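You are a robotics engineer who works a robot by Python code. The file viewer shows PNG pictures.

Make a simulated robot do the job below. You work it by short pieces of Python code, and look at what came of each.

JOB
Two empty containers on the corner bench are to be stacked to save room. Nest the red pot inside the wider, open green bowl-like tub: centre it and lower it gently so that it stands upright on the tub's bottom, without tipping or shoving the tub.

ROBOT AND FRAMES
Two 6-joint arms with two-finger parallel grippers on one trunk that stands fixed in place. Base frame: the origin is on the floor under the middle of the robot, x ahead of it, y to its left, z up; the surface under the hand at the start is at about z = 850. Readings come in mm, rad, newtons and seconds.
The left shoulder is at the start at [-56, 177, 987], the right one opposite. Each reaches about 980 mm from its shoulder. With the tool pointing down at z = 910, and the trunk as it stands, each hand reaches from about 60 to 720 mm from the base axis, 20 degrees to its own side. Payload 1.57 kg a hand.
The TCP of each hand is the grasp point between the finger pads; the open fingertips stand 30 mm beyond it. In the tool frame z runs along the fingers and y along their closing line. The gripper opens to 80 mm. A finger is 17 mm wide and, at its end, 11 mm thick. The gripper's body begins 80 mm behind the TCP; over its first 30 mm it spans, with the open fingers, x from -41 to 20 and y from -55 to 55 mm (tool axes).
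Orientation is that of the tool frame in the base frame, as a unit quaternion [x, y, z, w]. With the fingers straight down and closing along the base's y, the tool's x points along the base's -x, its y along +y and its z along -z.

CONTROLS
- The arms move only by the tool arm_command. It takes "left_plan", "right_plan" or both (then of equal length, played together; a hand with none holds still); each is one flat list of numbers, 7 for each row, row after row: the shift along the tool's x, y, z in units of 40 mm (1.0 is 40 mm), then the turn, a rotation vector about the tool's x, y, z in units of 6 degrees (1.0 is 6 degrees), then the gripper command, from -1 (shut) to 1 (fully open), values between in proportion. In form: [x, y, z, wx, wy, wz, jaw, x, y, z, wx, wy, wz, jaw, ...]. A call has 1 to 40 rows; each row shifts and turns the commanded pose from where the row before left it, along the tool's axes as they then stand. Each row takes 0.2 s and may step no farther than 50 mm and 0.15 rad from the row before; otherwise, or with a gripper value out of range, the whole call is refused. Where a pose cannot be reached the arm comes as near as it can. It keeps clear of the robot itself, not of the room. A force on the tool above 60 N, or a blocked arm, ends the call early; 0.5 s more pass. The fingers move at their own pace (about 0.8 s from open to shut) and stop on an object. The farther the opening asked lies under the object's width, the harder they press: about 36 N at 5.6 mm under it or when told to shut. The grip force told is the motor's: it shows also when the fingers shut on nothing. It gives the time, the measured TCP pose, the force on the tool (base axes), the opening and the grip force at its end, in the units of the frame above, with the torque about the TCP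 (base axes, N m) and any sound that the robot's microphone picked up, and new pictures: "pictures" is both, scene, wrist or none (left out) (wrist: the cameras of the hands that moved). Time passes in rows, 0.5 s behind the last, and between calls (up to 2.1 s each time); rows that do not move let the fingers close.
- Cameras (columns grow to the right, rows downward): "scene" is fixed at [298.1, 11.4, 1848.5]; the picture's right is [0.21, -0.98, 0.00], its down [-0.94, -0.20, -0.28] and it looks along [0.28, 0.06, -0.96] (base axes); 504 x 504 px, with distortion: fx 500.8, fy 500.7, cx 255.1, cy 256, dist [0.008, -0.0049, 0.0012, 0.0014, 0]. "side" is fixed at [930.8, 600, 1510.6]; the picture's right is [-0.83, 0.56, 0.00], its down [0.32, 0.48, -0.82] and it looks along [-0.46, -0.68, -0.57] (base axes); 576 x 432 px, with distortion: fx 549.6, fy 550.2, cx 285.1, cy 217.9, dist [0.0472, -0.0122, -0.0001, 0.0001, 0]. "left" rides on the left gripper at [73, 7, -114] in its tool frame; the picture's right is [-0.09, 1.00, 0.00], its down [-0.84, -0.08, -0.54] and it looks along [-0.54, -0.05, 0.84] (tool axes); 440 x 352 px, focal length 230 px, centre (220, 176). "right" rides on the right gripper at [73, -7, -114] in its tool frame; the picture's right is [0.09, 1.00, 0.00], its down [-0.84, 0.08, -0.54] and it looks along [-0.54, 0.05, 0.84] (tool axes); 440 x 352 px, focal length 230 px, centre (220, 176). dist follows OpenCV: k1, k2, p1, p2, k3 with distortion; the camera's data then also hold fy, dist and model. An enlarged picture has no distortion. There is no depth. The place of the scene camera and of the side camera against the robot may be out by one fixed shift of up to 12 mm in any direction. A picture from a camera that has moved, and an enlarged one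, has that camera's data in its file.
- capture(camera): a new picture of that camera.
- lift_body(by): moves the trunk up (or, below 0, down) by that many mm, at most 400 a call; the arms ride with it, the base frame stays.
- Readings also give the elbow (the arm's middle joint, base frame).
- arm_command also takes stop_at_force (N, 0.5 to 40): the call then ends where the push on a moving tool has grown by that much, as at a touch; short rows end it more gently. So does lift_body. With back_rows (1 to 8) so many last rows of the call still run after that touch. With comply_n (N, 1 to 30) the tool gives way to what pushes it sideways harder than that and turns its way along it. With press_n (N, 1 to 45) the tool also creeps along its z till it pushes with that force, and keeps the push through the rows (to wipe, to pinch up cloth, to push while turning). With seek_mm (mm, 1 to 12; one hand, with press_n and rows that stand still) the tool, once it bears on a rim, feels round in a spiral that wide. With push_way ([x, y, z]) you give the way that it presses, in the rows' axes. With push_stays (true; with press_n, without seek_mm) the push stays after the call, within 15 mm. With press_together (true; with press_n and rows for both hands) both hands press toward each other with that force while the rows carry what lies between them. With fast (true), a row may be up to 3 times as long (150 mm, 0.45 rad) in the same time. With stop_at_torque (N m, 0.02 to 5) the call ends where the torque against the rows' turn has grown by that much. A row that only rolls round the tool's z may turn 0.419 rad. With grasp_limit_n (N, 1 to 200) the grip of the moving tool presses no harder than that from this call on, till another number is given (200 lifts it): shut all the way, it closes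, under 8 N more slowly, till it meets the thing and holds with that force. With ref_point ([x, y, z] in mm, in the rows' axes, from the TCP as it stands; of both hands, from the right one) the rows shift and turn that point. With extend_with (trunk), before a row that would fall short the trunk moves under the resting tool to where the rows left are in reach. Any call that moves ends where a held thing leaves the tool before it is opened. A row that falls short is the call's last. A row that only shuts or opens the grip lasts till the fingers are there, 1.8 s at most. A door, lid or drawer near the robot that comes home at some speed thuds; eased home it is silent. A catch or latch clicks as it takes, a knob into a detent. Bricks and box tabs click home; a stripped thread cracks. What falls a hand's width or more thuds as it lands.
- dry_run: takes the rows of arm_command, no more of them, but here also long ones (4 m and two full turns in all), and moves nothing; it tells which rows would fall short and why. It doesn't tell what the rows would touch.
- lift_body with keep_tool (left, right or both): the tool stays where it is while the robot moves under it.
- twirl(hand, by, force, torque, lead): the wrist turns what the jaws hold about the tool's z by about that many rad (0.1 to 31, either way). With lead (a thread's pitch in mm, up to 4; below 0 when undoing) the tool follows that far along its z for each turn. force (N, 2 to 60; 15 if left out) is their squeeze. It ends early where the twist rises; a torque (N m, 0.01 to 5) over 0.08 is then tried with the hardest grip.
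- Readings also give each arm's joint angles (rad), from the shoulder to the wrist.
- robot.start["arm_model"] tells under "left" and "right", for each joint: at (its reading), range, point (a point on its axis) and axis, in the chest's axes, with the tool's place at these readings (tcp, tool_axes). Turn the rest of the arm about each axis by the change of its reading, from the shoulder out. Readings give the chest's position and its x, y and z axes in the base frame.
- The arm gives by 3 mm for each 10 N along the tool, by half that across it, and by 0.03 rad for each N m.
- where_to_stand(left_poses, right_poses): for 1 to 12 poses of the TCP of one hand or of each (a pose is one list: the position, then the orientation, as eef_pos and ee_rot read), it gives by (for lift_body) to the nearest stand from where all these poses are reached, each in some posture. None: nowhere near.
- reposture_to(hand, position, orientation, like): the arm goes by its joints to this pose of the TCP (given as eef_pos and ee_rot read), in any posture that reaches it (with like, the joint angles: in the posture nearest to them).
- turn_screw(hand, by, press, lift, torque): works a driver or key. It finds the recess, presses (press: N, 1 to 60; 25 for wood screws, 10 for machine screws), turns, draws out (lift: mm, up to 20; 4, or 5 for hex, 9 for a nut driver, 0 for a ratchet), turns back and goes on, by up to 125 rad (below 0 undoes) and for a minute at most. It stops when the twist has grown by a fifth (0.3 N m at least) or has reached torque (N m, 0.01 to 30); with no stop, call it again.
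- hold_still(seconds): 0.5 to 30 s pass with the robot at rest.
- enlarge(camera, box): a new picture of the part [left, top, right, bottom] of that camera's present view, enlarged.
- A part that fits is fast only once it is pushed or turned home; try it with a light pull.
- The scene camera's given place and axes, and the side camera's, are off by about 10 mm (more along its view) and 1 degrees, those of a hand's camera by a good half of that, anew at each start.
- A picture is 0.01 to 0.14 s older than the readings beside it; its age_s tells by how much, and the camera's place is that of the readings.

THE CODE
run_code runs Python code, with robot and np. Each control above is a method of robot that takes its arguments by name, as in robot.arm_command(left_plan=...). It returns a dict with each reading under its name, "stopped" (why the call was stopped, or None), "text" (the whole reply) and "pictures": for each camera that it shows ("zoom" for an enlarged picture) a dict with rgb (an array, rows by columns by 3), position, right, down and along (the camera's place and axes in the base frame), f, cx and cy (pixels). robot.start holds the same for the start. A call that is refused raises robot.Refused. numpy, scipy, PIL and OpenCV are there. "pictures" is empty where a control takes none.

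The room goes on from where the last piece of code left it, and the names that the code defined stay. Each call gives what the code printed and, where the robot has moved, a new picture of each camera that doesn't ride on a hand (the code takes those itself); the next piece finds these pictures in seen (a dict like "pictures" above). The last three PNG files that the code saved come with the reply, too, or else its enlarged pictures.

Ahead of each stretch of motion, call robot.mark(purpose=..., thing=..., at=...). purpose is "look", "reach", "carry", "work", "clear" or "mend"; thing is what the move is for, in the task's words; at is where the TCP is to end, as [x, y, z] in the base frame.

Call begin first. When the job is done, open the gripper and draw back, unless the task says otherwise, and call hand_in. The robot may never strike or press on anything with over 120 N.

Request:
begin()

```text
The code runs in /workdir/runs/start0.
t: 0.0
left_eef_pos: [471.1, 254.8, 1239.6]
left_ee_rot: [0.0, 1.0, 0.0, -0.001]
left_contact_force: [0.3, 0.0, -0.6]
left_moment: [-0.03, -0.02, -0.01]
left_opening: 80.1
left_grasp_force: 0.1
left_joint angles: [0.171, 0.44, 0.0, 0.74, 0.026, 1.426, -0.173]
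left_elbow: [131.3, 198.7, 1273.2]
right_eef_pos: [496.4, -168.2, 1159.3]
right_ee_rot: [0.0, 1.0, 0.0, 0.0]
right_contact_force: [0.8, -0.7, 0.1]
right_moment: [-0.01, -0.01, 0.02]
right_opening: 79.9
right_grasp_force: 0.2
right_joint angles: [-0.016, 0.318, 0.0, 1.103, -0.002, 1.424, 0.016]
right_elbow: [96.0, -174.1, 1290.6]
trunk travel left (down, up): [-270.0, 58.0]
chest position: [-85.6, -0.9, 991.6]
chest axes: [[0.9892, -0.0004, -0.1463], [0.0004, 1.0, 0.0], [0.1463, -0.0001, 0.9892]]
at 0 s; pictures: scene, side
```

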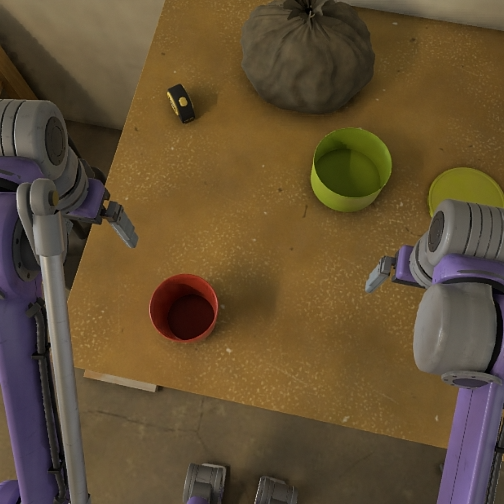

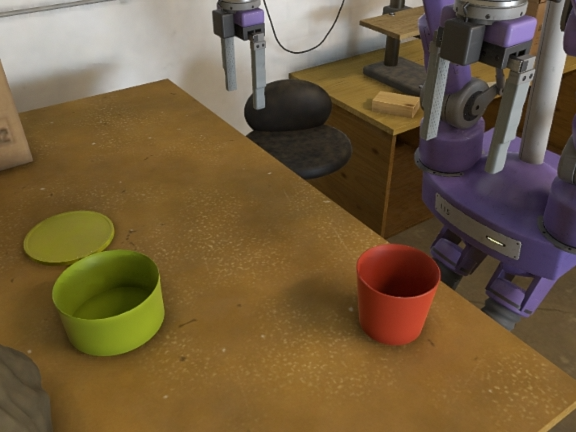

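```python
from PIL import Image
print(robot.start.keys())
for k,v in robot.start['pictures'].items():
    print(k,{a:b for a,b in v.items() if a!='rgb'})
Z={}
for name,cam,box in [('sp','scene',[135,260,235,360]),('st','scene',[301,120,401,220]),('dp','side',[335,232,459,356]),('dt','side',[40,236,176,372])]:
    r=robot.enlarge(camera=cam,box=box)
    Z[name]=r['pictures']['zoom']
    print(name,Z[name]['rgb'].shape,{a:b for a,b in Z[name].items() if a!='rgb'})
    Image.fromarray(Z[name]['rgb']).save(name+'.png')
print(robot.start['arm_model'])
```

```text
dict_keys(['stopped', 'text', 't', 'left_eef_pos', 'left_ee_rot', 'left_contact_force', 'left_moment', 'left_opening', 'left_grasp_force', 'left_joint angles', 'left_elbow', 'right_eef_pos', 'right_ee_rot', 'right_contact_force', 'right_moment', 'right_opening', 'right_grasp_force', 'right_joint angles', 'right_elbow', 'trunk travel left (down, up)', 'chest position', 'chest axes', 'pictures', 'arm_model'])
scene {'position': array([ 298.1,   11.4, 1848.5]), 'right': array([ 0.2112, -0.9774,  0.    ]), 'down': array([-0.9369, -0.2024, -0.2849]), 'along': array([ 0.2784,  0.0602, -0.9586]), 'f': 500.8, 'cx': 255.1, 'cy': 256.0, 'fy': 500.7, 'dist': array([ 0.008 , -0.0049,  0.0012,  0.0014,  0.    ]), 'model': 'radial', 'age_s': 0.072}
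right {'position': array([ 424.2, -177.4, 1274.3]), 'right': array([-9.180e-02,  9.958e-01, -2.000e-04]), 'down': array([0.8362, 0.0772, 0.5431]), 'along': array([ 0.5408,  0.0496, -0.8397]), 'f': 229.5, 'cx': 220.0, 'cy': 176.0, 'age_s': 0.03}
left {'position': array([ 398.5,  260.6, 1353.4]), 'right': array([ 0.0915,  0.9958, -0.0024]), 'down': array([ 0.8372, -0.0756,  0.5416]), 'along': array([ 0.5392, -0.0515, -0.8407]), 'f': 229.5, 'cx': 220.0, 'cy': 176.0, 'age_s': 0.019}
side {'position': array([ 930.8,  600. , 1510.6]), 'right': array([-0.8313,  0.5559,  0.    ]), 'down': array([ 0.3189,  0.477 , -0.819 ]), 'along': array([-0.4553, -0.6808, -0.5738]), 'f': 549.6, 'cx': 285.1, 'cy': 217.9, 'fy': 550.2, 'dist': array([ 0.0472, -0.0122, -0.0001,  0.0001,  0.    ]), 'model': 'radial', 'age_s': 0.088}
sp (504, 504, 3) {'position': array([ 298.1,   11.4, 1848.5]), 'right': array([ 0.2112, -0.9774,  0.    ]), 'down': array([-0.9369, -0.2024, -0.2849]), 'along': array([ 0.2784,  0.0602, -0.9586]), 'f': 2522.9, 'cx': 605.3, 'cy': -20.0, 'age_s': 0.072}
st (504, 504, 3) {'position': array([ 298.1,   11.4, 1848.5]), 'right': array([ 0.2112, -0.9774,  0.    ]), 'down': array([-0.9369, -0.2024, -0.2849]), 'along': array([ 0.2784,  0.0602, -0.9586]), 'f': 2522.9, 'cx': -230.6, 'cy': 685.3, 'age_s': 0.072}
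dp (435, 576, 3) {'position': array([ 930.8,  600. , 1510.6]), 'right': array([-0.8313,  0.5559,  0.    ]), 'down': array([ 0.3189,  0.477 , -0.819 ]), 'along': array([-0.4553, -0.6808, -0.5738]), 'f': 1937.0, 'cx': -104.8, 'cy': -49.5, 'age_s': 0.088}
dt (435, 576, 3) {'position': array([ 930.8,  600. , 1510.6]), 'right': array([-0.8313,  0.5559,  0.    ]), 'down': array([ 0.3189,  0.477 , -0.819 ]), 'along': array([-0.4553, -0.6808, -0.5738]), 'f': 1769.4, 'cx': 853.9, 'cy': -57.9, 'age_s': 0.088}
{'left': {'at': [0.17139, 0.43947, 0.0, 0.73967, 0.02531, 1.42611, -0.17366], 'range': [[-2.25147, 2.25147], [-0.90757, 1.46608], [0.0, 0.0], [0.48869, 2.9147], [-2.86234, 2.86234], [-2.00713, 2.00713], [-3.00197, 3.00197]], 'point': [[30.0, 176.6, -161.9], [30.0, 176.6, 0.0], [73.2, 184.0, 93.2], [173.9, 201.5, 310.6], [384.3, 237.9, 544.6], [482.9, 254.9, 544.6], [492.4, 254.9, 480.3]], 'axis': [[0.0, 0.0, 1.0], [0.0, 0.0, 0.0], [0.0, 0.0, 0.0], [0.0, 0.0, 0.0], [-0.9854, -0.1706, 0.0], [-0.1705, 0.985, -0.0253], [-0.1463, 0.0001, 0.9892]], 'slides': [False, False, False, False, False, False, False], 'tcp': [515.0, 254.9, 327.0], 'tool_axes': [[-0.9892, 0.0004, -0.1463], [0.0004, 1.0, 0.0], [0.1463, -0.0001, -0.9892]]}, 'right': {'at': [-0.01501, 0.3173, 0.0, 1.10375, -0.00209, 1.42367, 0.01518], 'range': [[-2.25147, 2.25147], [-0.90757, 1.46608], [0.0, 0.0], [0.48869, 2.9147], [-2.86234, 2.86234], [-2.00713, 2.00713], [-3.00197, 3.00197]], 'point': [[30.0, -176.6, -161.9], [30.0, -176.6, 0.0], [62.1, -176.1, 97.8], [137.1, -175.0, 326.1], [419.9, -170.7, 468.7], [519.9, -169.2, 468.7], [529.4, -169.2, 404.4]], 'axis': [[0.0, 0.0, -1.0], [0.0, 0.0, 0.0], [0.0, 0.0, 0.0], [0.0, 0.0, 0.0], [0.9999, 0.0149, 0.0], [-0.0149, 0.9999, -0.0021], [0.1466, 0.0001, -0.9892]], 'slides':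 [False, False, False, False, False, False, False], 'tcp': [552.1, -169.2, 251.1], 'tool_axes': [[-0.9892, 0.0001, -0.1466], [0.0001, 1.0, 0.0002], [0.1466, 0.0001, -0.9892]]}}
at 0 s; pictures: st.png, dp.png, dt.png
```

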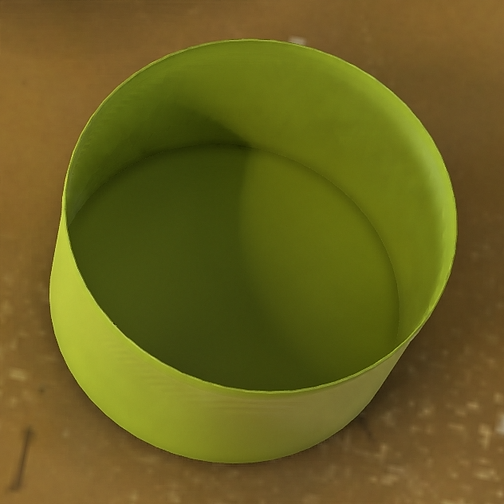

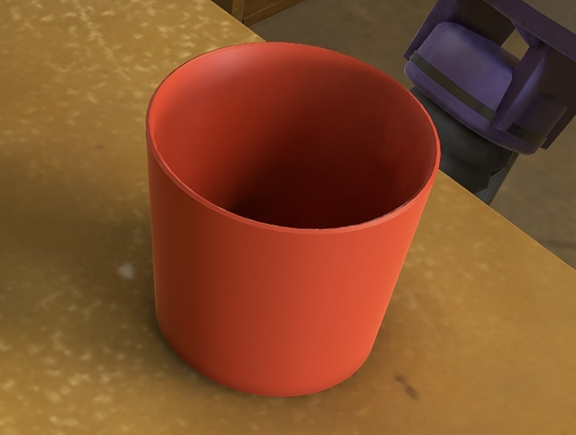

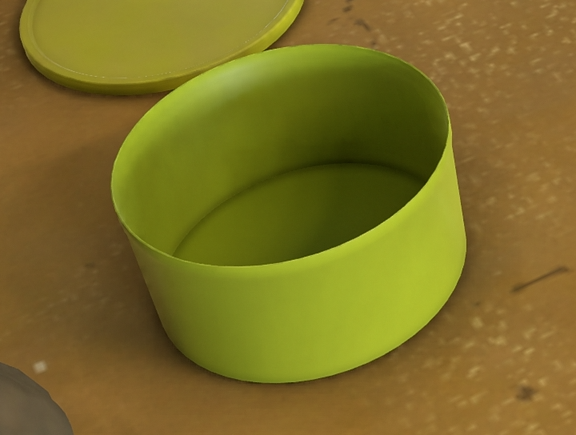

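View /workdir/runs/start0/sp.png

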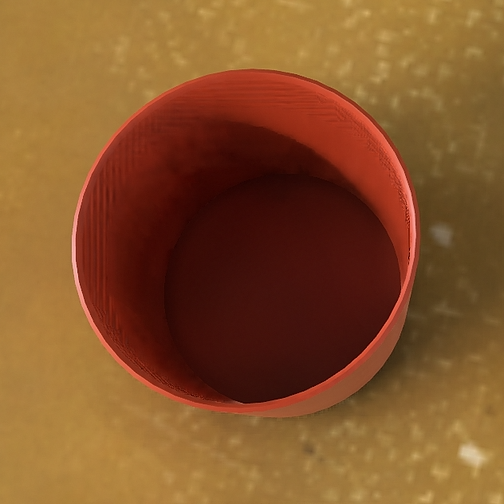

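```python
for c in ['left','right']:
    r=robot.capture(camera=c)
    Z[c+'0']=r['pictures'][c]
    Image.fromarray(Z[c+'0']['rgb']).resize((880,704),Image.BICUBIC).save(c+'0.png')
```

```text
at 0 s; pictures: left0.png, right0.png
```

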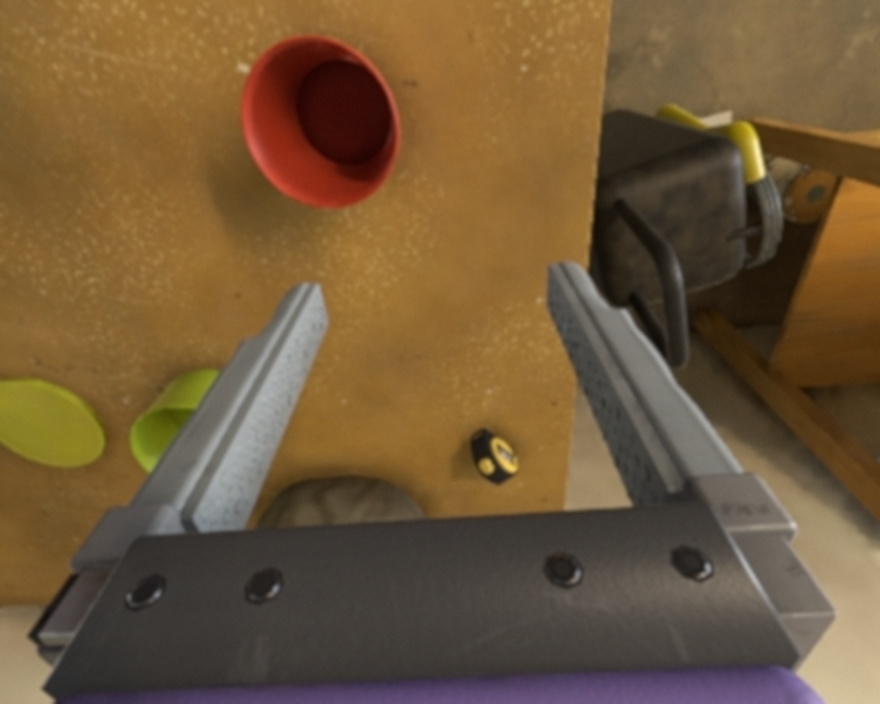

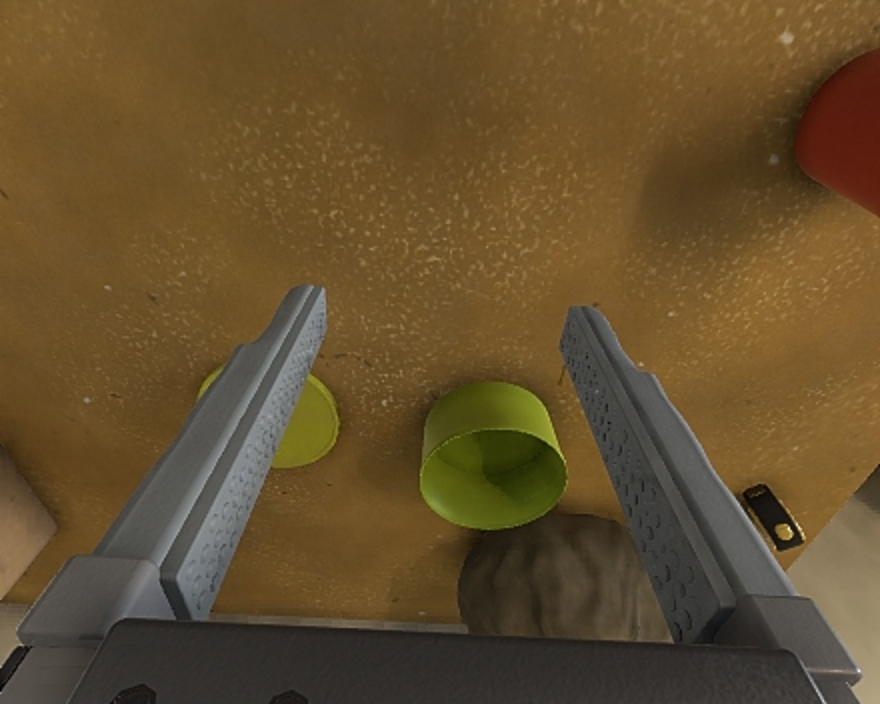

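```python
for name,cam,box in [('lp','left',[100,10,225,110]),('rt','right',[190,180,310,276])]:
    r=robot.enlarge(camera=cam,box=box)
    Z[name]=r['pictures']['zoom']
    print(name,Z[name]['rgb'].shape,{a:b for a,b in Z[name].items() if a!='rgb'})
    Image.fromarray(Z[name]['rgb']).save(name+'.png')
from scipy.optimize import least_squares
def ray(c,uv):
    uv=np.atleast_2d(np.array(uv,float))
    d=c['along'][None]+((uv[:,0]-c['cx'])/c['f'])[:,None]*c['right'][None]+((uv[:,1]-c['cy'])/c.get('fy',c['f']))[:,None]*c['down'][None]
    return d/np.linalg.norm(d,axis=1)[:,None]
def onz(c,uv,z):
    d=ray(c,uv); t=(z-c['position'][2])/d[:,2]
    return c['position'][None]+d*t[:,None]
def proj(c,P):
    P=np.atleast_2d(P)-c['position']
    z=P@c['along']
    return np.c_[c['cx']+c['f']*(P@c['right'])/z,c['cy']+c.get('fy',c['f'])*(P@c['down'])/z]
def circ(P):
    A=np.c_[2*P[:,0],2*P[:,1],np.ones(len(P))]; b=(P[:,:2]**2).sum(1)
    s=np.linalg.lstsq(A,b,rcond=None)[0]; r=np.sqrt(s[2]+s[0]**2+s[1]**2)
    return np.round([s[0],s[1],r,np.std(np.hypot(P[:,0]-s[0],P[:,1]-s[1]))],1)
pts={'sp':[(250,69),(72,245),(421,235),(240,413),(128,120),(370,118),(377,352),(115,359)],
'dp':[(146,122),(275,42),(440,155),(315,233),(200,203),(400,212),(385,74),(185,64)],
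'st':[(245,39),(63,200),(457,225),(270,392),(120,88),(400,97),(400,349),(115,329)],
'dt':[(111,185),(325,44),(451,125),(230,267),(150,249),(370,231),(200,76),(415,67)]}
for z in [940,960,970,980,1000]:
    print(z,[circ(onz(Z[k],pts[k],z)) for k in ['sp','dp']])
for z in [910,920,930,940,950]:
    print(z,[circ(onz(Z[k],pts[k],z)) for k in ['st','dt']])
```

```text
lp (352, 440, 3) {'position': array([ 398.5,  260.6, 1353.4]), 'right': array([ 0.0915,  0.9958, -0.0024]), 'down': array([ 0.8372, -0.0756,  0.5416]), 'along': array([ 0.5392, -0.0515, -0.8407]), 'f': 807.7, 'cx': 422.4, 'cy': 584.3, 'age_s': 0.019}
rt (352, 440, 3) {'position': array([ 424.2, -177.4, 1274.3]), 'right': array([-9.180e-02,  9.958e-01, -2.000e-04]), 'down': array([0.8362, 0.0772, 0.5431]), 'along': array([ 0.5408,  0.0496, -0.8397]), 'f': 841.4, 'cx': 110.0, 'cy': -14.7, 'age_s': 0.03}
940 [array([4.383e+02, 1.755e+02, 6.340e+01, 3.000e-01]), array([408.6, 141.7,  65.9,   0.7])]
960 [array([4.352e+02, 1.719e+02, 6.200e+01, 3.000e-01]), array([426.9, 157.8,  63.5,   0.6])]
970 [array([4.337e+02, 1.701e+02, 6.140e+01, 3.000e-01]), array([436.1, 165.8,  62.4,   0.6])]
980 [array([4.321e+02, 1.683e+02, 6.070e+01, 3.000e-01]), array([445.2, 173.9,  61.2,   0.6])]
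1000 [array([4.290e+02, 1.647e+02, 5.930e+01, 3.000e-01]), array([463.5, 189.9,  58.9,   0.6])]
910 [array([ 8.115e+02, -8.410e+01,  8.050e+01,  5.000e-01]), array([ 7.956e+02, -1.224e+02,  8.360e+01,  7.000e-01])]
920 [array([ 8.06e+02, -8.31e+01,  7.97e+01,  5.00e-01]), array([ 7.979e+02, -1.104e+02,  8.220e+01,  7.000e-01])]
930 [array([ 8.005e+02, -8.210e+01,  7.880e+01,  5.000e-01]), array([ 8.001e+02, -9.840e+01,  8.080e+01,  7.000e-01])]
940 [array([ 7.951e+02, -8.110e+01,  7.800e+01,  5.000e-01]), array([ 8.024e+02, -8.640e+01,  7.940e+01,  7.000e-01])]
950 [array([ 7.896e+02, -8.000e+01,  7.710e+01,  5.000e-01]), array([ 8.046e+02, -7.430e+01,  7.800e+01,  7.000e-01])]
at 0 s; pictures: lp.png, rt.png
```

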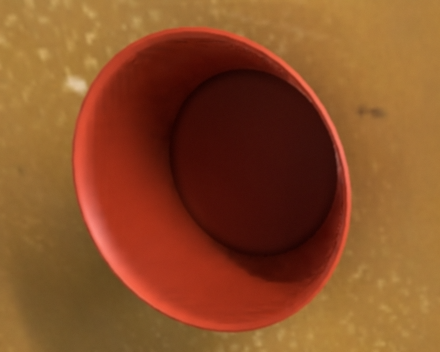

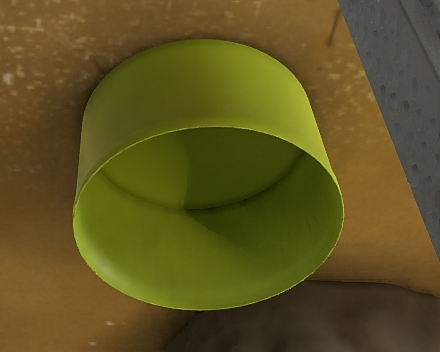

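```python
pts['lp']=[(190,28),(72,155),(351,205),(232,331),(110,62),(290,66),(318,295),(120,278)]
pts['rt']=[(212,126),(73,220),(344,210),(200,310),(110,160),(305,150),(310,275),(105,282)]
for z in [960,970,980]:
    print(z,[circ(onz(Z[k],pts[k],z)) for k in ['sp','dp','lp']])
for z in [930,940,950]:
    print(z,[circ(onz(Z[k],pts[k],z)) for k in ['st','dt','rt']])
np.set_printoptions(suppress=True,precision=3)
def tri(obs):
    A=np.zeros((3,3));b=np.zeros(3)
    for c,uv in obs:
        d=ray(c,uv)[0];M=np.eye(3)-np.outer(d,d);A+=M;b+=M@c['position']
    P=np.linalg.solve(A,b)
    return P,[np.linalg.norm(np.cross(ray(c,uv)[0],P-c['position'])) for c,uv in obs]
print(tri([(Z['sp'],(441,235)),(Z['dp'],(127,271)),(Z['lp'],(76,85)),(Z['right0'],(386.5,80))]))
print(tri([(Z['st'],(29,430)),(Z['dt'],(515,289)),(Z['rt'],(331,45))]))
from scipy.spatial.transform import Rotation as Rot, Slerp
R0=Rot.from_quat([0,1,0,0])
def Ry(yaw): return Rot.from_euler('z',yaw,degrees=True)*R0
pot=np.array([434,169.]);tub=np.array([797,-82.])
for hand in ['left','right']:
  for ang in [90,120,150,180,210,240,270]:
    u=np.array([np.cos(np.radians(ang)),np.sin(np.radians(ang))])
    for yaw in [ang-90,ang-270]:
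        p=list(tub+60*u)+[965]
        p2=list(tub+60*u)+[1075]
        r=robot.where_to_stand(**{hand+'_poses':[p+list(Ry(yaw).as_quat()),p2+list(Ry(yaw).as_quat())]})
        print(hand,ang,yaw,r['text'])
```

```text
960 [array([4.352e+02, 1.719e+02, 6.200e+01, 3.000e-01]), array([426.9, 157.8,  63.5,   0.6]), array([4.379e+02, 1.635e+02, 6.060e+01, 3.000e-01])]
970 [array([4.337e+02, 1.701e+02, 6.140e+01, 3.000e-01]), array([436.1, 165.8,  62.4,   0.6]), array([4.369e+02, 1.660e+02, 5.910e+01, 3.000e-01])]
980 [array([4.321e+02, 1.683e+02, 6.070e+01, 3.000e-01]), array([445.2, 173.9,  61.2,   0.6]), array([4.359e+02, 1.685e+02, 5.750e+01, 3.000e-01])]
930 [array([ 8.005e+02, -8.210e+01,  7.880e+01,  5.000e-01]), array([ 8.001e+02, -9.840e+01,  8.080e+01,  7.000e-01]), array([ 8.114e+02, -8.310e+01,  8.020e+01,  4.000e-01])]
940 [array([ 7.951e+02, -8.110e+01,  7.800e+01,  5.000e-01]), array([ 8.024e+02, -8.640e+01,  7.940e+01,  7.000e-01]), array([ 8.002e+02, -8.580e+01,  7.790e+01,  3.000e-01])]
950 [array([ 7.896e+02, -8.000e+01,  7.710e+01,  5.000e-01]), array([ 8.046e+02, -7.430e+01,  7.800e+01,  7.000e-01]), array([ 7.889e+02, -8.850e+01,  7.550e+01,  3.000e-01])]
(array([448.612, 101.105, 868.064]), [np.float64(21.936698417458818), np.float64(22.67407179102617), np.float64(59.977989037229776), np.float64(22.826415349833642)])
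(array([721.803, -12.538, 859.117]), [np.float64(4.191672217387338), np.float64(3.0591537572927123), np.float64(1.1563603675448468)])
left 90 0 by: None
left 90 -180 by: None
left 120 30 by: None
left 120 -150 by: None
left 150 60 by: None
left 150 -120 by: None
left 180 90 by: None
left 180 -90 by: None
left 210 120 by: None
left 210 -60 by: None
left 240 150 by: None
left 240 -30 by: None
left 270 180 by: None
left 270 0 by: None
right 90 0 by: None
right 90 -180 by: None
right 120 30 by: None
right 120 -150 by: None
right 150 60 by: None
right 150 -120 by: None
right 180 90 by: None
right 180 -90 by: None
right 210 120 by: None
right 210 -60 by: None
right 240 150 by: None
right 240 -30 by: None
right 270 180 by: None
right 270 0 by: None
at 0 s; pictures: scene, side
```

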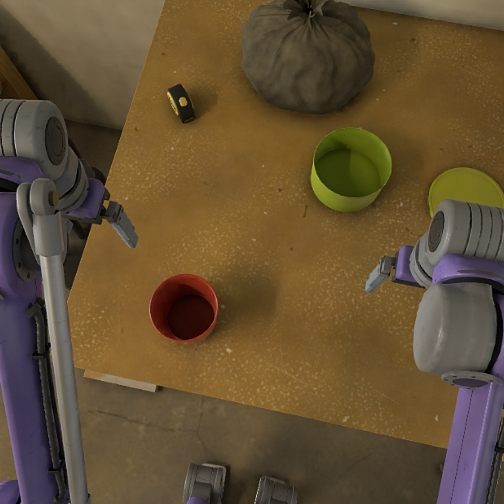

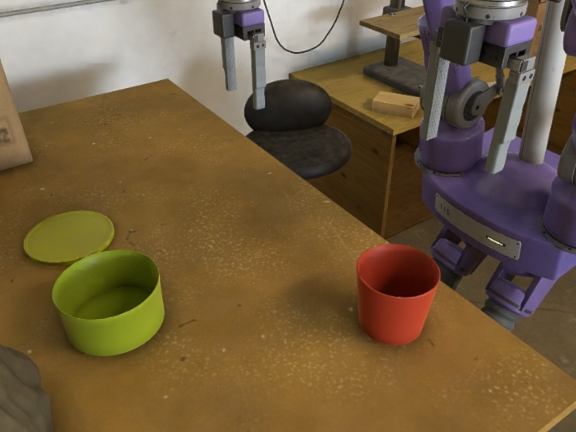

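```python
def Rtool(head,tilt,roll=0):
    # heading of lean (deg), tilt from the vertical toward heading, roll about heading axis
    return Rot.from_euler('z',head,degrees=True)*Rot.from_euler('x',roll,degrees=True)*Rot.from_euler('y',-tilt,degrees=True)*R0
print(Rtool(0,45).as_matrix())
tub=np.array([799,-84.])
for hand,heads in [('left',[-17,-35]),('right',[6,25])]:
  for head in heads:
   for side in [1,-1]:
    u=side*np.array([-np.sin(np.radians(head)),np.cos(np.radians(head))])
    out=[]
    for tilt in [15,25,30,35,40,45,50,55,60]:
        q=list(Rtool(head,tilt).as_quat())
        p=list(tub+58*u)+[965]
        p2=list(tub+58*u)+[1070]
        r=robot.where_to_stand(**{hand+'_poses':[p+q,p2+q]})
        out.append((tilt,r.get('by')))
    print(hand,head,side,out)
print(r)
```

```text
[[-0.707  0.     0.707]
 [ 0.     1.     0.   ]
 [-0.707  0.    -0.707]]
left -17 1 [(15, None), (25, None), (30, None), (35, None), (40, None), (45, None), (50, None), (55, None), (60, None)]
left -17 -1 [(15, None), (25, None), (30, None), (35, None), (40, None), (45, None), (50, None), (55, None), (60, None)]
left -35 1 [(15, None), (25, None), (30, None), (35, None), (40, None), (45, None), (50, None), (55, None), (60, None)]
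left -35 -1 [(15, None), (25, None), (30, None), (35, None), (40, None), (45, None), (50, None), (55, None), (60, None)]
right 6 1 [(15, None), (25, None), (30, None), (35, None), (40, None), (45, None), (50, None), (55, 0.0), (60, 0.0)]
right 6 -1 [(15, None), (25, None), (30, None), (35, None), (40, None), (45, None), (50, None), (55, 0.0), (60, 0.0)]
right 25 1 [(15, None), (25, None), (30, None), (35, None), (40, None), (45, None), (50, 0.0), (55, 0.0), (60, 0.0)]
right 25 -1 [(15, None), (25, None), (30, None), (35, None), (40, None), (45, None), (50, None), (55, None), (60, None)]
{'stopped': None, 'text': 'by: None', 'by': None, 'pictures': {}}
at 0 s; pictures: scene, side
```

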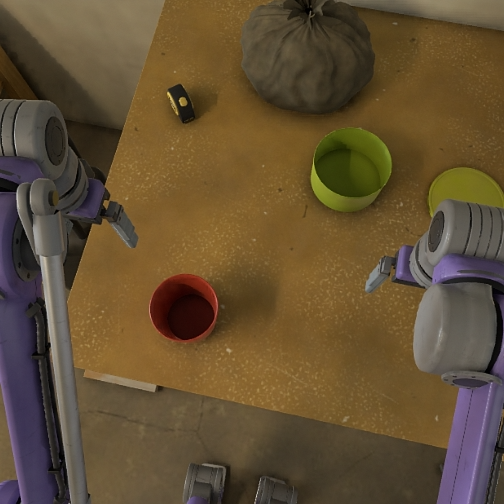

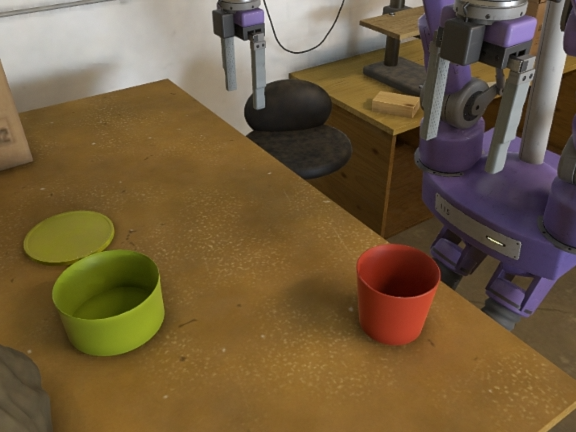

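```python
import cv2
T={}
def tiles(cam,boxes):
    return [robot.enlarge(camera=cam,box=b)['pictures']['zoom'] for b in boxes]
T['scene']=tiles('scene',[[x,y,x+168,y+168] for x in (80,200,320) for y in (60,180,280)])
T['side']=tiles('side',[[x,y,x+240,y+180] for x in (0,168,336) for y in (120,252)])
T['right']=tiles('right',[[x,y,x+220,y+176] for x in (0,110,220) for y in (0,110)])
T['left']=tiles('left',[[x,y,x+220,y+176] for x in (0,110) for y in (0,110)])
xs=np.arange(300,950,1.0);ys=np.arange(-450,400,1.0)
GX,GY=np.meshgrid(xs,ys,indexing='ij')
def ortho(cs,z=850):
    P=np.c_[GX.ravel(),GY.ravel(),np.full(GX.size,z)]
    acc=np.zeros(GX.shape+(3,));w=np.zeros(GX.shape)
    for c in cs:
        uv=proj(c,P).reshape(GX.shape+(2,)).astype(np.float32)-0.5
        h,wd=c['rgb'].shape[:2]
        m=np.clip(np.minimum(np.minimum(uv[...,0],wd-1-uv[...,0]),np.minimum(uv[...,1],h-1-uv[...,1])),0,30)
        acc+=cv2.remap(c['rgb'],uv[...,0],uv[...,1],cv2.INTER_LINEAR)*m[...,None];w+=m
    return (acc/np.maximum(w,1e-6)[...,None]).astype(np.uint8)
O={k:ortho(v) for k,v in T.items()}
Image.fromarray(np.vstack([np.hstack([O['scene'],O['side']]),np.hstack([O['right'],O['left']])])).save('ortho.png')
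```

```text
at 0 s; pictures: ortho.png
```

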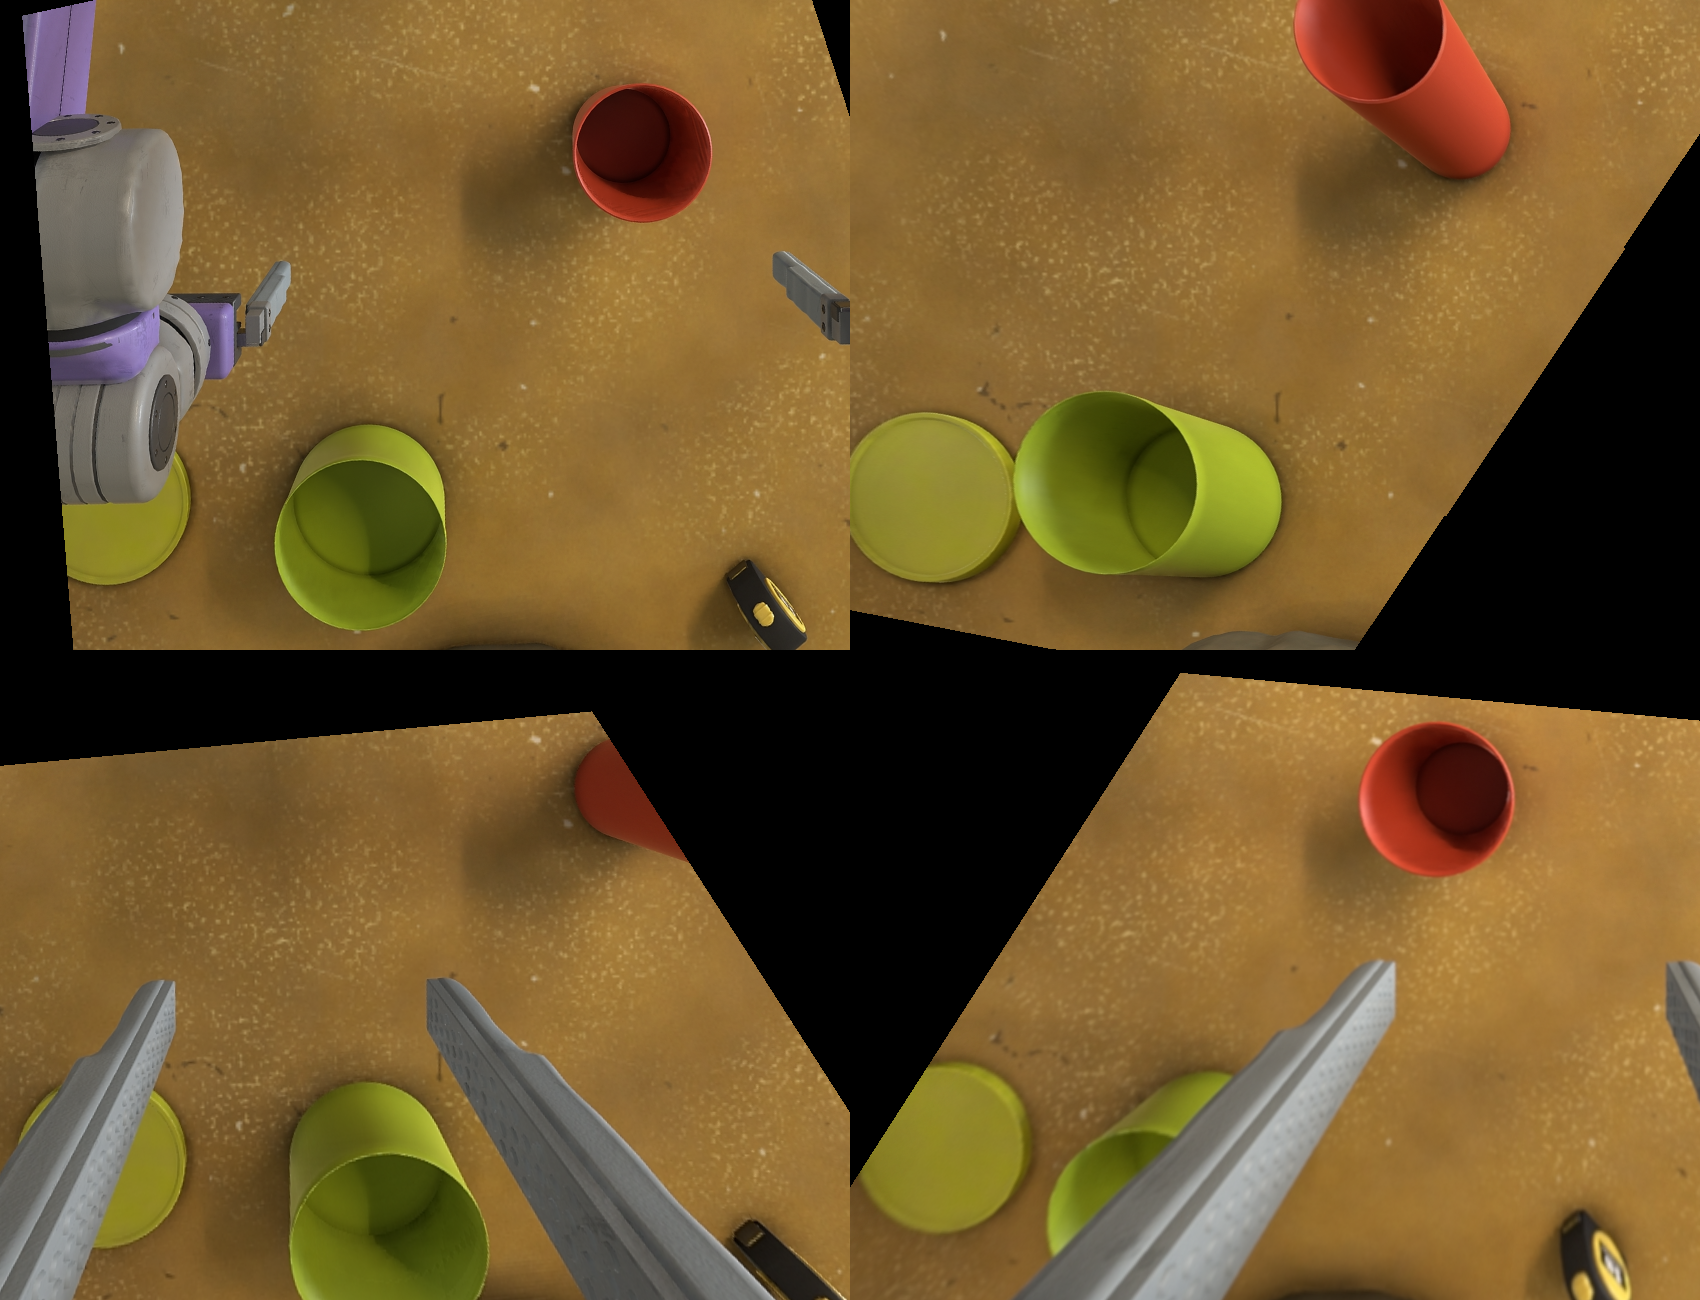

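```python
from scipy import ndimage as ndi
def tablemask(im):
    hsv=cv2.cvtColor(cv2.GaussianBlur(im,(0,0),1.5),cv2.COLOR_RGB2HSV)
    return (hsv[...,0]>=12)&(hsv[...,0]<=25)&(hsv[...,1]>70)&(hsv[...,2]>50)
def hp(im):
    g=im.astype(np.float32).mean(2); return cv2.GaussianBlur(g,(0,0),1.3)-cv2.GaussianBlur(g,(0,0),5)
def match(A,B,w=22,s=22,step=30):
    a,b=hp(A),hp(B);ma,mb=tablemask(A),tablemask(B);out=[]
    for i in range(w+s,A.shape[0]-w-s-1,step):
        for j in range(w+s,A.shape[1]-w-s-1,step):
            if ma[i-w-5:i+w+6,j-w-5:j+w+6].mean()<0.995: continue
            r=cv2.matchTemplate(b[i-w-s:i+w+s+1,j-w-s:j+w+s+1],a[i-w:i+w+1,j-w:j+w+1],cv2.TM_CCOEFF_NORMED)
            k,l=np.unravel_index(r.argmax(),r.shape)
            if r.max()<0.75 or min(k,l)==0 or max(k,l)==2*s: continue
            ii,jj=i+k-s,j+l-s
            if mb[ii-w:ii+w+1,jj-w:jj+w+1].mean()<0.995: continue
            dk=0.5*(r[k-1,l]-r[k+1,l])/(r[k-1,l]-2*r[k,l]+r[k+1,l]);dl=0.5*(r[k,l-1]-r[k,l+1])/(r[k,l-1]-2*r[k,l]+r[k,l+1])
            out.append([xs[i],ys[j],xs[ii]+dk,ys[jj]+dl])
    return np.array(out)
cams=['scene','side','right','left']
M={(a,b):match(O[a],O[b]) for i,a in enumerate(cams) for b in cams[i+1:]}
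print({k:len(v) for k,v in M.items()})
C0={k:T[k][0] for k in cams}
def corr(c,p):
    R=Rot.from_rotvec(np.radians(p[3:6]));d=dict(c);d['position']=c['position']+p[:3]
    for a in ['right','down','along']: d[a]=R.apply(c[a])
    return d
def remap(c,p,xy,zt):
    d=np.c_[xy,np.full(len(xy),850.)]-c['position'];d=Rot.from_rotvec(np.radians(p[3:6])).apply(d);o=c['position']+p[:3]
    return (o+d*((zt-o[2])/d[:,2])[:,None])[:,:2]
def res(x):
    P={k:x[6*i:6*i+6] for i,k in enumerate(cams)};zt=x[24];r=[]
    for (a,b),m in M.items():
        r.append(((remap(C0[a],P[a],m[:,:2],zt)-remap(C0[b],P[b],m[:,2:],zt))/0.6).ravel())
    for k in cams:
        s=(8,0.6) if k in('scene','side') else (3,0.35)
        r.append(P[k][:3]/s[0]);r.append(P[k][3:]/s[1])
    r.append([(zt-850)/4])
    return np.concatenate(r)
sol=least_squares(res,np.r_[np.zeros(24),850],loss='soft_l1')
print(sol.x[:24].reshape(4,6),sol.x[24],np.std(sol.fun[:-25])*0.6)
PC={k:sol.x[6*i:6*i+6] for i,k in enumerate(cams)};ZT=sol.x[24]
camof={'sp':'scene','st':'scene','dp':'side','dt':'side','lp':'left','rt':'right'}
ZC={k:corr(Z[k],PC[v]) for k,v in camof.items()}
def fitrim(obs,x0):
    def f(x):
        return np.concatenate([np.hypot(*(onz(c,uv,x[2])[:,:2]-x[:2]).T)-x[3] for c,uv in obs])
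    s=least_squares(f,x0);return s.x,np.std(s.fun)
potr=fitrim([(ZC[k],np.array(pts[k])+0.5) for k in ['sp','dp','lp']],[434,169,970,60]);print(potr)
tubr=fitrim([(ZC[k],np.array(pts[k])+0.5) for k in ['st','dt','rt']],[797,-82,940,78]);print(tubr)
# silhouettes: radius and height at which each edge ray passes the axis
def prof(c,uvs,ctr):
    for uv in uvs:
        d=ray(c,np.array(uv)+0.5)[0];o=c['position'];t=((ctr[:2]-o[:2])@d[:2])/(d[:2]@d[:2]);P=o+t*d
        print(uv,round(P[2],1),round(np.hypot(*(P[:2]-ctr[:2])),1))
im=Z['dp']['rgb'].astype(float);red=(im[...,0]>2.0*im[...,1])
for v in range(140,370,20):
    j=np.where(red[v,100:470])[0]+100
    prof(ZC['dp'],[(j.min()-0.5,v),(j.max()+0.5,v)],potr[0])
```

```text
{('scene', 'side'): 155, ('scene', 'right'): 145, ('scene', 'left'): 183, ('side', 'right'): 157, ('side', 'left'): 141, ('right', 'left'): 125}
[[ 0.32  -5.215 -3.694 -0.049 -0.344 -0.072]
 [-6.193 -8.232 -2.457  0.372 -0.858 -0.097]
 [-0.104  0.334 -7.287 -0.262 -0.376 -0.237]
 [ 0.772  1.169  7.723  0.272 -0.062  0.532]] 851.477417734066 0.16196458203767863
(array([440.618, 165.18 , 960.837,  61.588]), np.float64(0.45937418601888186))
(array([804.278, -88.038, 933.333,  78.542]), np.float64(0.5607524413980695))
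(np.float64(146.5), 140) 948.4 60.5
(np.float64(440.5), 140) 974.3 60.4
(np.float64(148.5), 160) 936.9 58.9
(np.float64(440.5), 160) 963.9 62.0
(np.float64(149.5), 180) 925.1 57.6
(np.float64(433.5), 180) 952.2 60.9
(np.float64(150.5), 200) 913.2 56.4
(np.float64(425.5), 200) 940.2 59.4
(np.float64(151.5), 220) 901.1 55.1
(np.float64(417.5), 220) 928.0 57.8
(np.float64(152.5), 240) 888.8 53.8
(np.float64(410.5), 240) 915.7 56.7
(np.float64(154.5), 260) 876.4 52.1
(np.float64(402.5), 260) 903.0 55.0
(np.float64(155.5), 280) 863.7 50.8
(np.float64(395.5), 280) 890.2 53.8
(np.float64(156.5), 300) 850.8 49.4
(np.float64(387.5), 300) 877.1 52.1
(np.float64(158.5), 320) 837.7 47.6
(np.float64(380.5), 320) 863.8 50.9
(np.float64(166.5), 340) 824.8 42.9
(np.float64(373.5), 340) 850.3 49.6
(np.float64(182.5), 360) 812.3 34.5
(np.float64(364.5), 360) 836.2 47.4
at 0 s; pictures: none, as the robot has not moved
```

```python
from PIL import ImageDraw
def pose(r,h='right'): return np.array(r[h+'_eef_pos'],float),Rot.from_quat(r[h+'_ee_rot'])
def fingerlines(p,R,op):
    L=[]
    for s in(1,-1):
        for y in (s*op/2,s*(op/2+11)):
            L.append(p+R.apply([[8.5,y,-20],[8.5,y,30],[-8.5,y,30],[-8.5,y,-20]]))
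    return L
def ring(c,r,n=72):
    a=np.linspace(0,2*np.pi,n);return np.c_[c[0]+r*np.cos(a),c[1]+r*np.sin(a),np.full(n,c[2])]
def draw(c,L,name,k=2):
    im=Image.fromarray(c['rgb']);im=im.resize((im.width*k,im.height*k),Image.BICUBIC);d=ImageDraw.Draw(im)
    for l in L: d.line([tuple(q) for q in proj(c,l)*k],fill=(0,255,255),width=1)
    im.save(name)
p0,Rs=pose(robot.start)
c=robot.enlarge(camera='side',box=[200,50,296,122])['pictures']['zoom'];draw(corr(c,PC['side']),fingerlines(p0,Rs,80),'f1.png')
c=robot.enlarge(camera='right',box=[120,110,330,230])['pictures']['zoom'];draw(corr(c,PC['right']),fingerlines(p0,Rs,80),'f2.png',3)
c=robot.enlarge(camera='side',box=[405,90,533,186])['pictures']['zoom'];draw(corr(c,PC['side']),fingerlines(*pose(robot.start,'left'),80),'f3.png')
def rows(p,R,seq):
    out=[]
    for q,Q,op in seq:
        out+=list(R.inv().apply(q-p)/40)+list(np.degrees((R.inv()*Q).as_rotvec())/6)+[op/40-1];p,R=q,Q
    return [float(v) for v in out]
def grasp(ctr,z,head,tilt,sc=9,rm=58.7):
    h=np.array([np.cos(np.radians(head)),np.sin(np.radians(head))]);n=np.array([-h[1],h[0]])
    return np.r_[ctr[:2]+n*rm-h*sc,z],Rtool(head,tilt,-6.3)
POT=potr[0].copy();TUB=tubr[0].copy()
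for tilt in [44,46,48,50,52]:
  for head in [25]:
    seq=[grasp(POT,1020,40,tilt)+(44,),grasp(POT,962,40,tilt)+(44,),grasp(POT,1060,40,tilt)+(0,),grasp(TUB,1062,head,tilt)+(0,),grasp(TUB,963,head,tilt)+(0,)]
    print(tilt,head,robot.dry_run(right_plan=rows(p0,Rs,seq))['text'])
```

```text
44 25 every row is in reach
46 25 every row is in reach
48 25 every row is in reach
50 25 every row is in reach
52 25 every row is in reach
at 0 s; pictures: scene, side, f1.png, f2.png, f3.png
```

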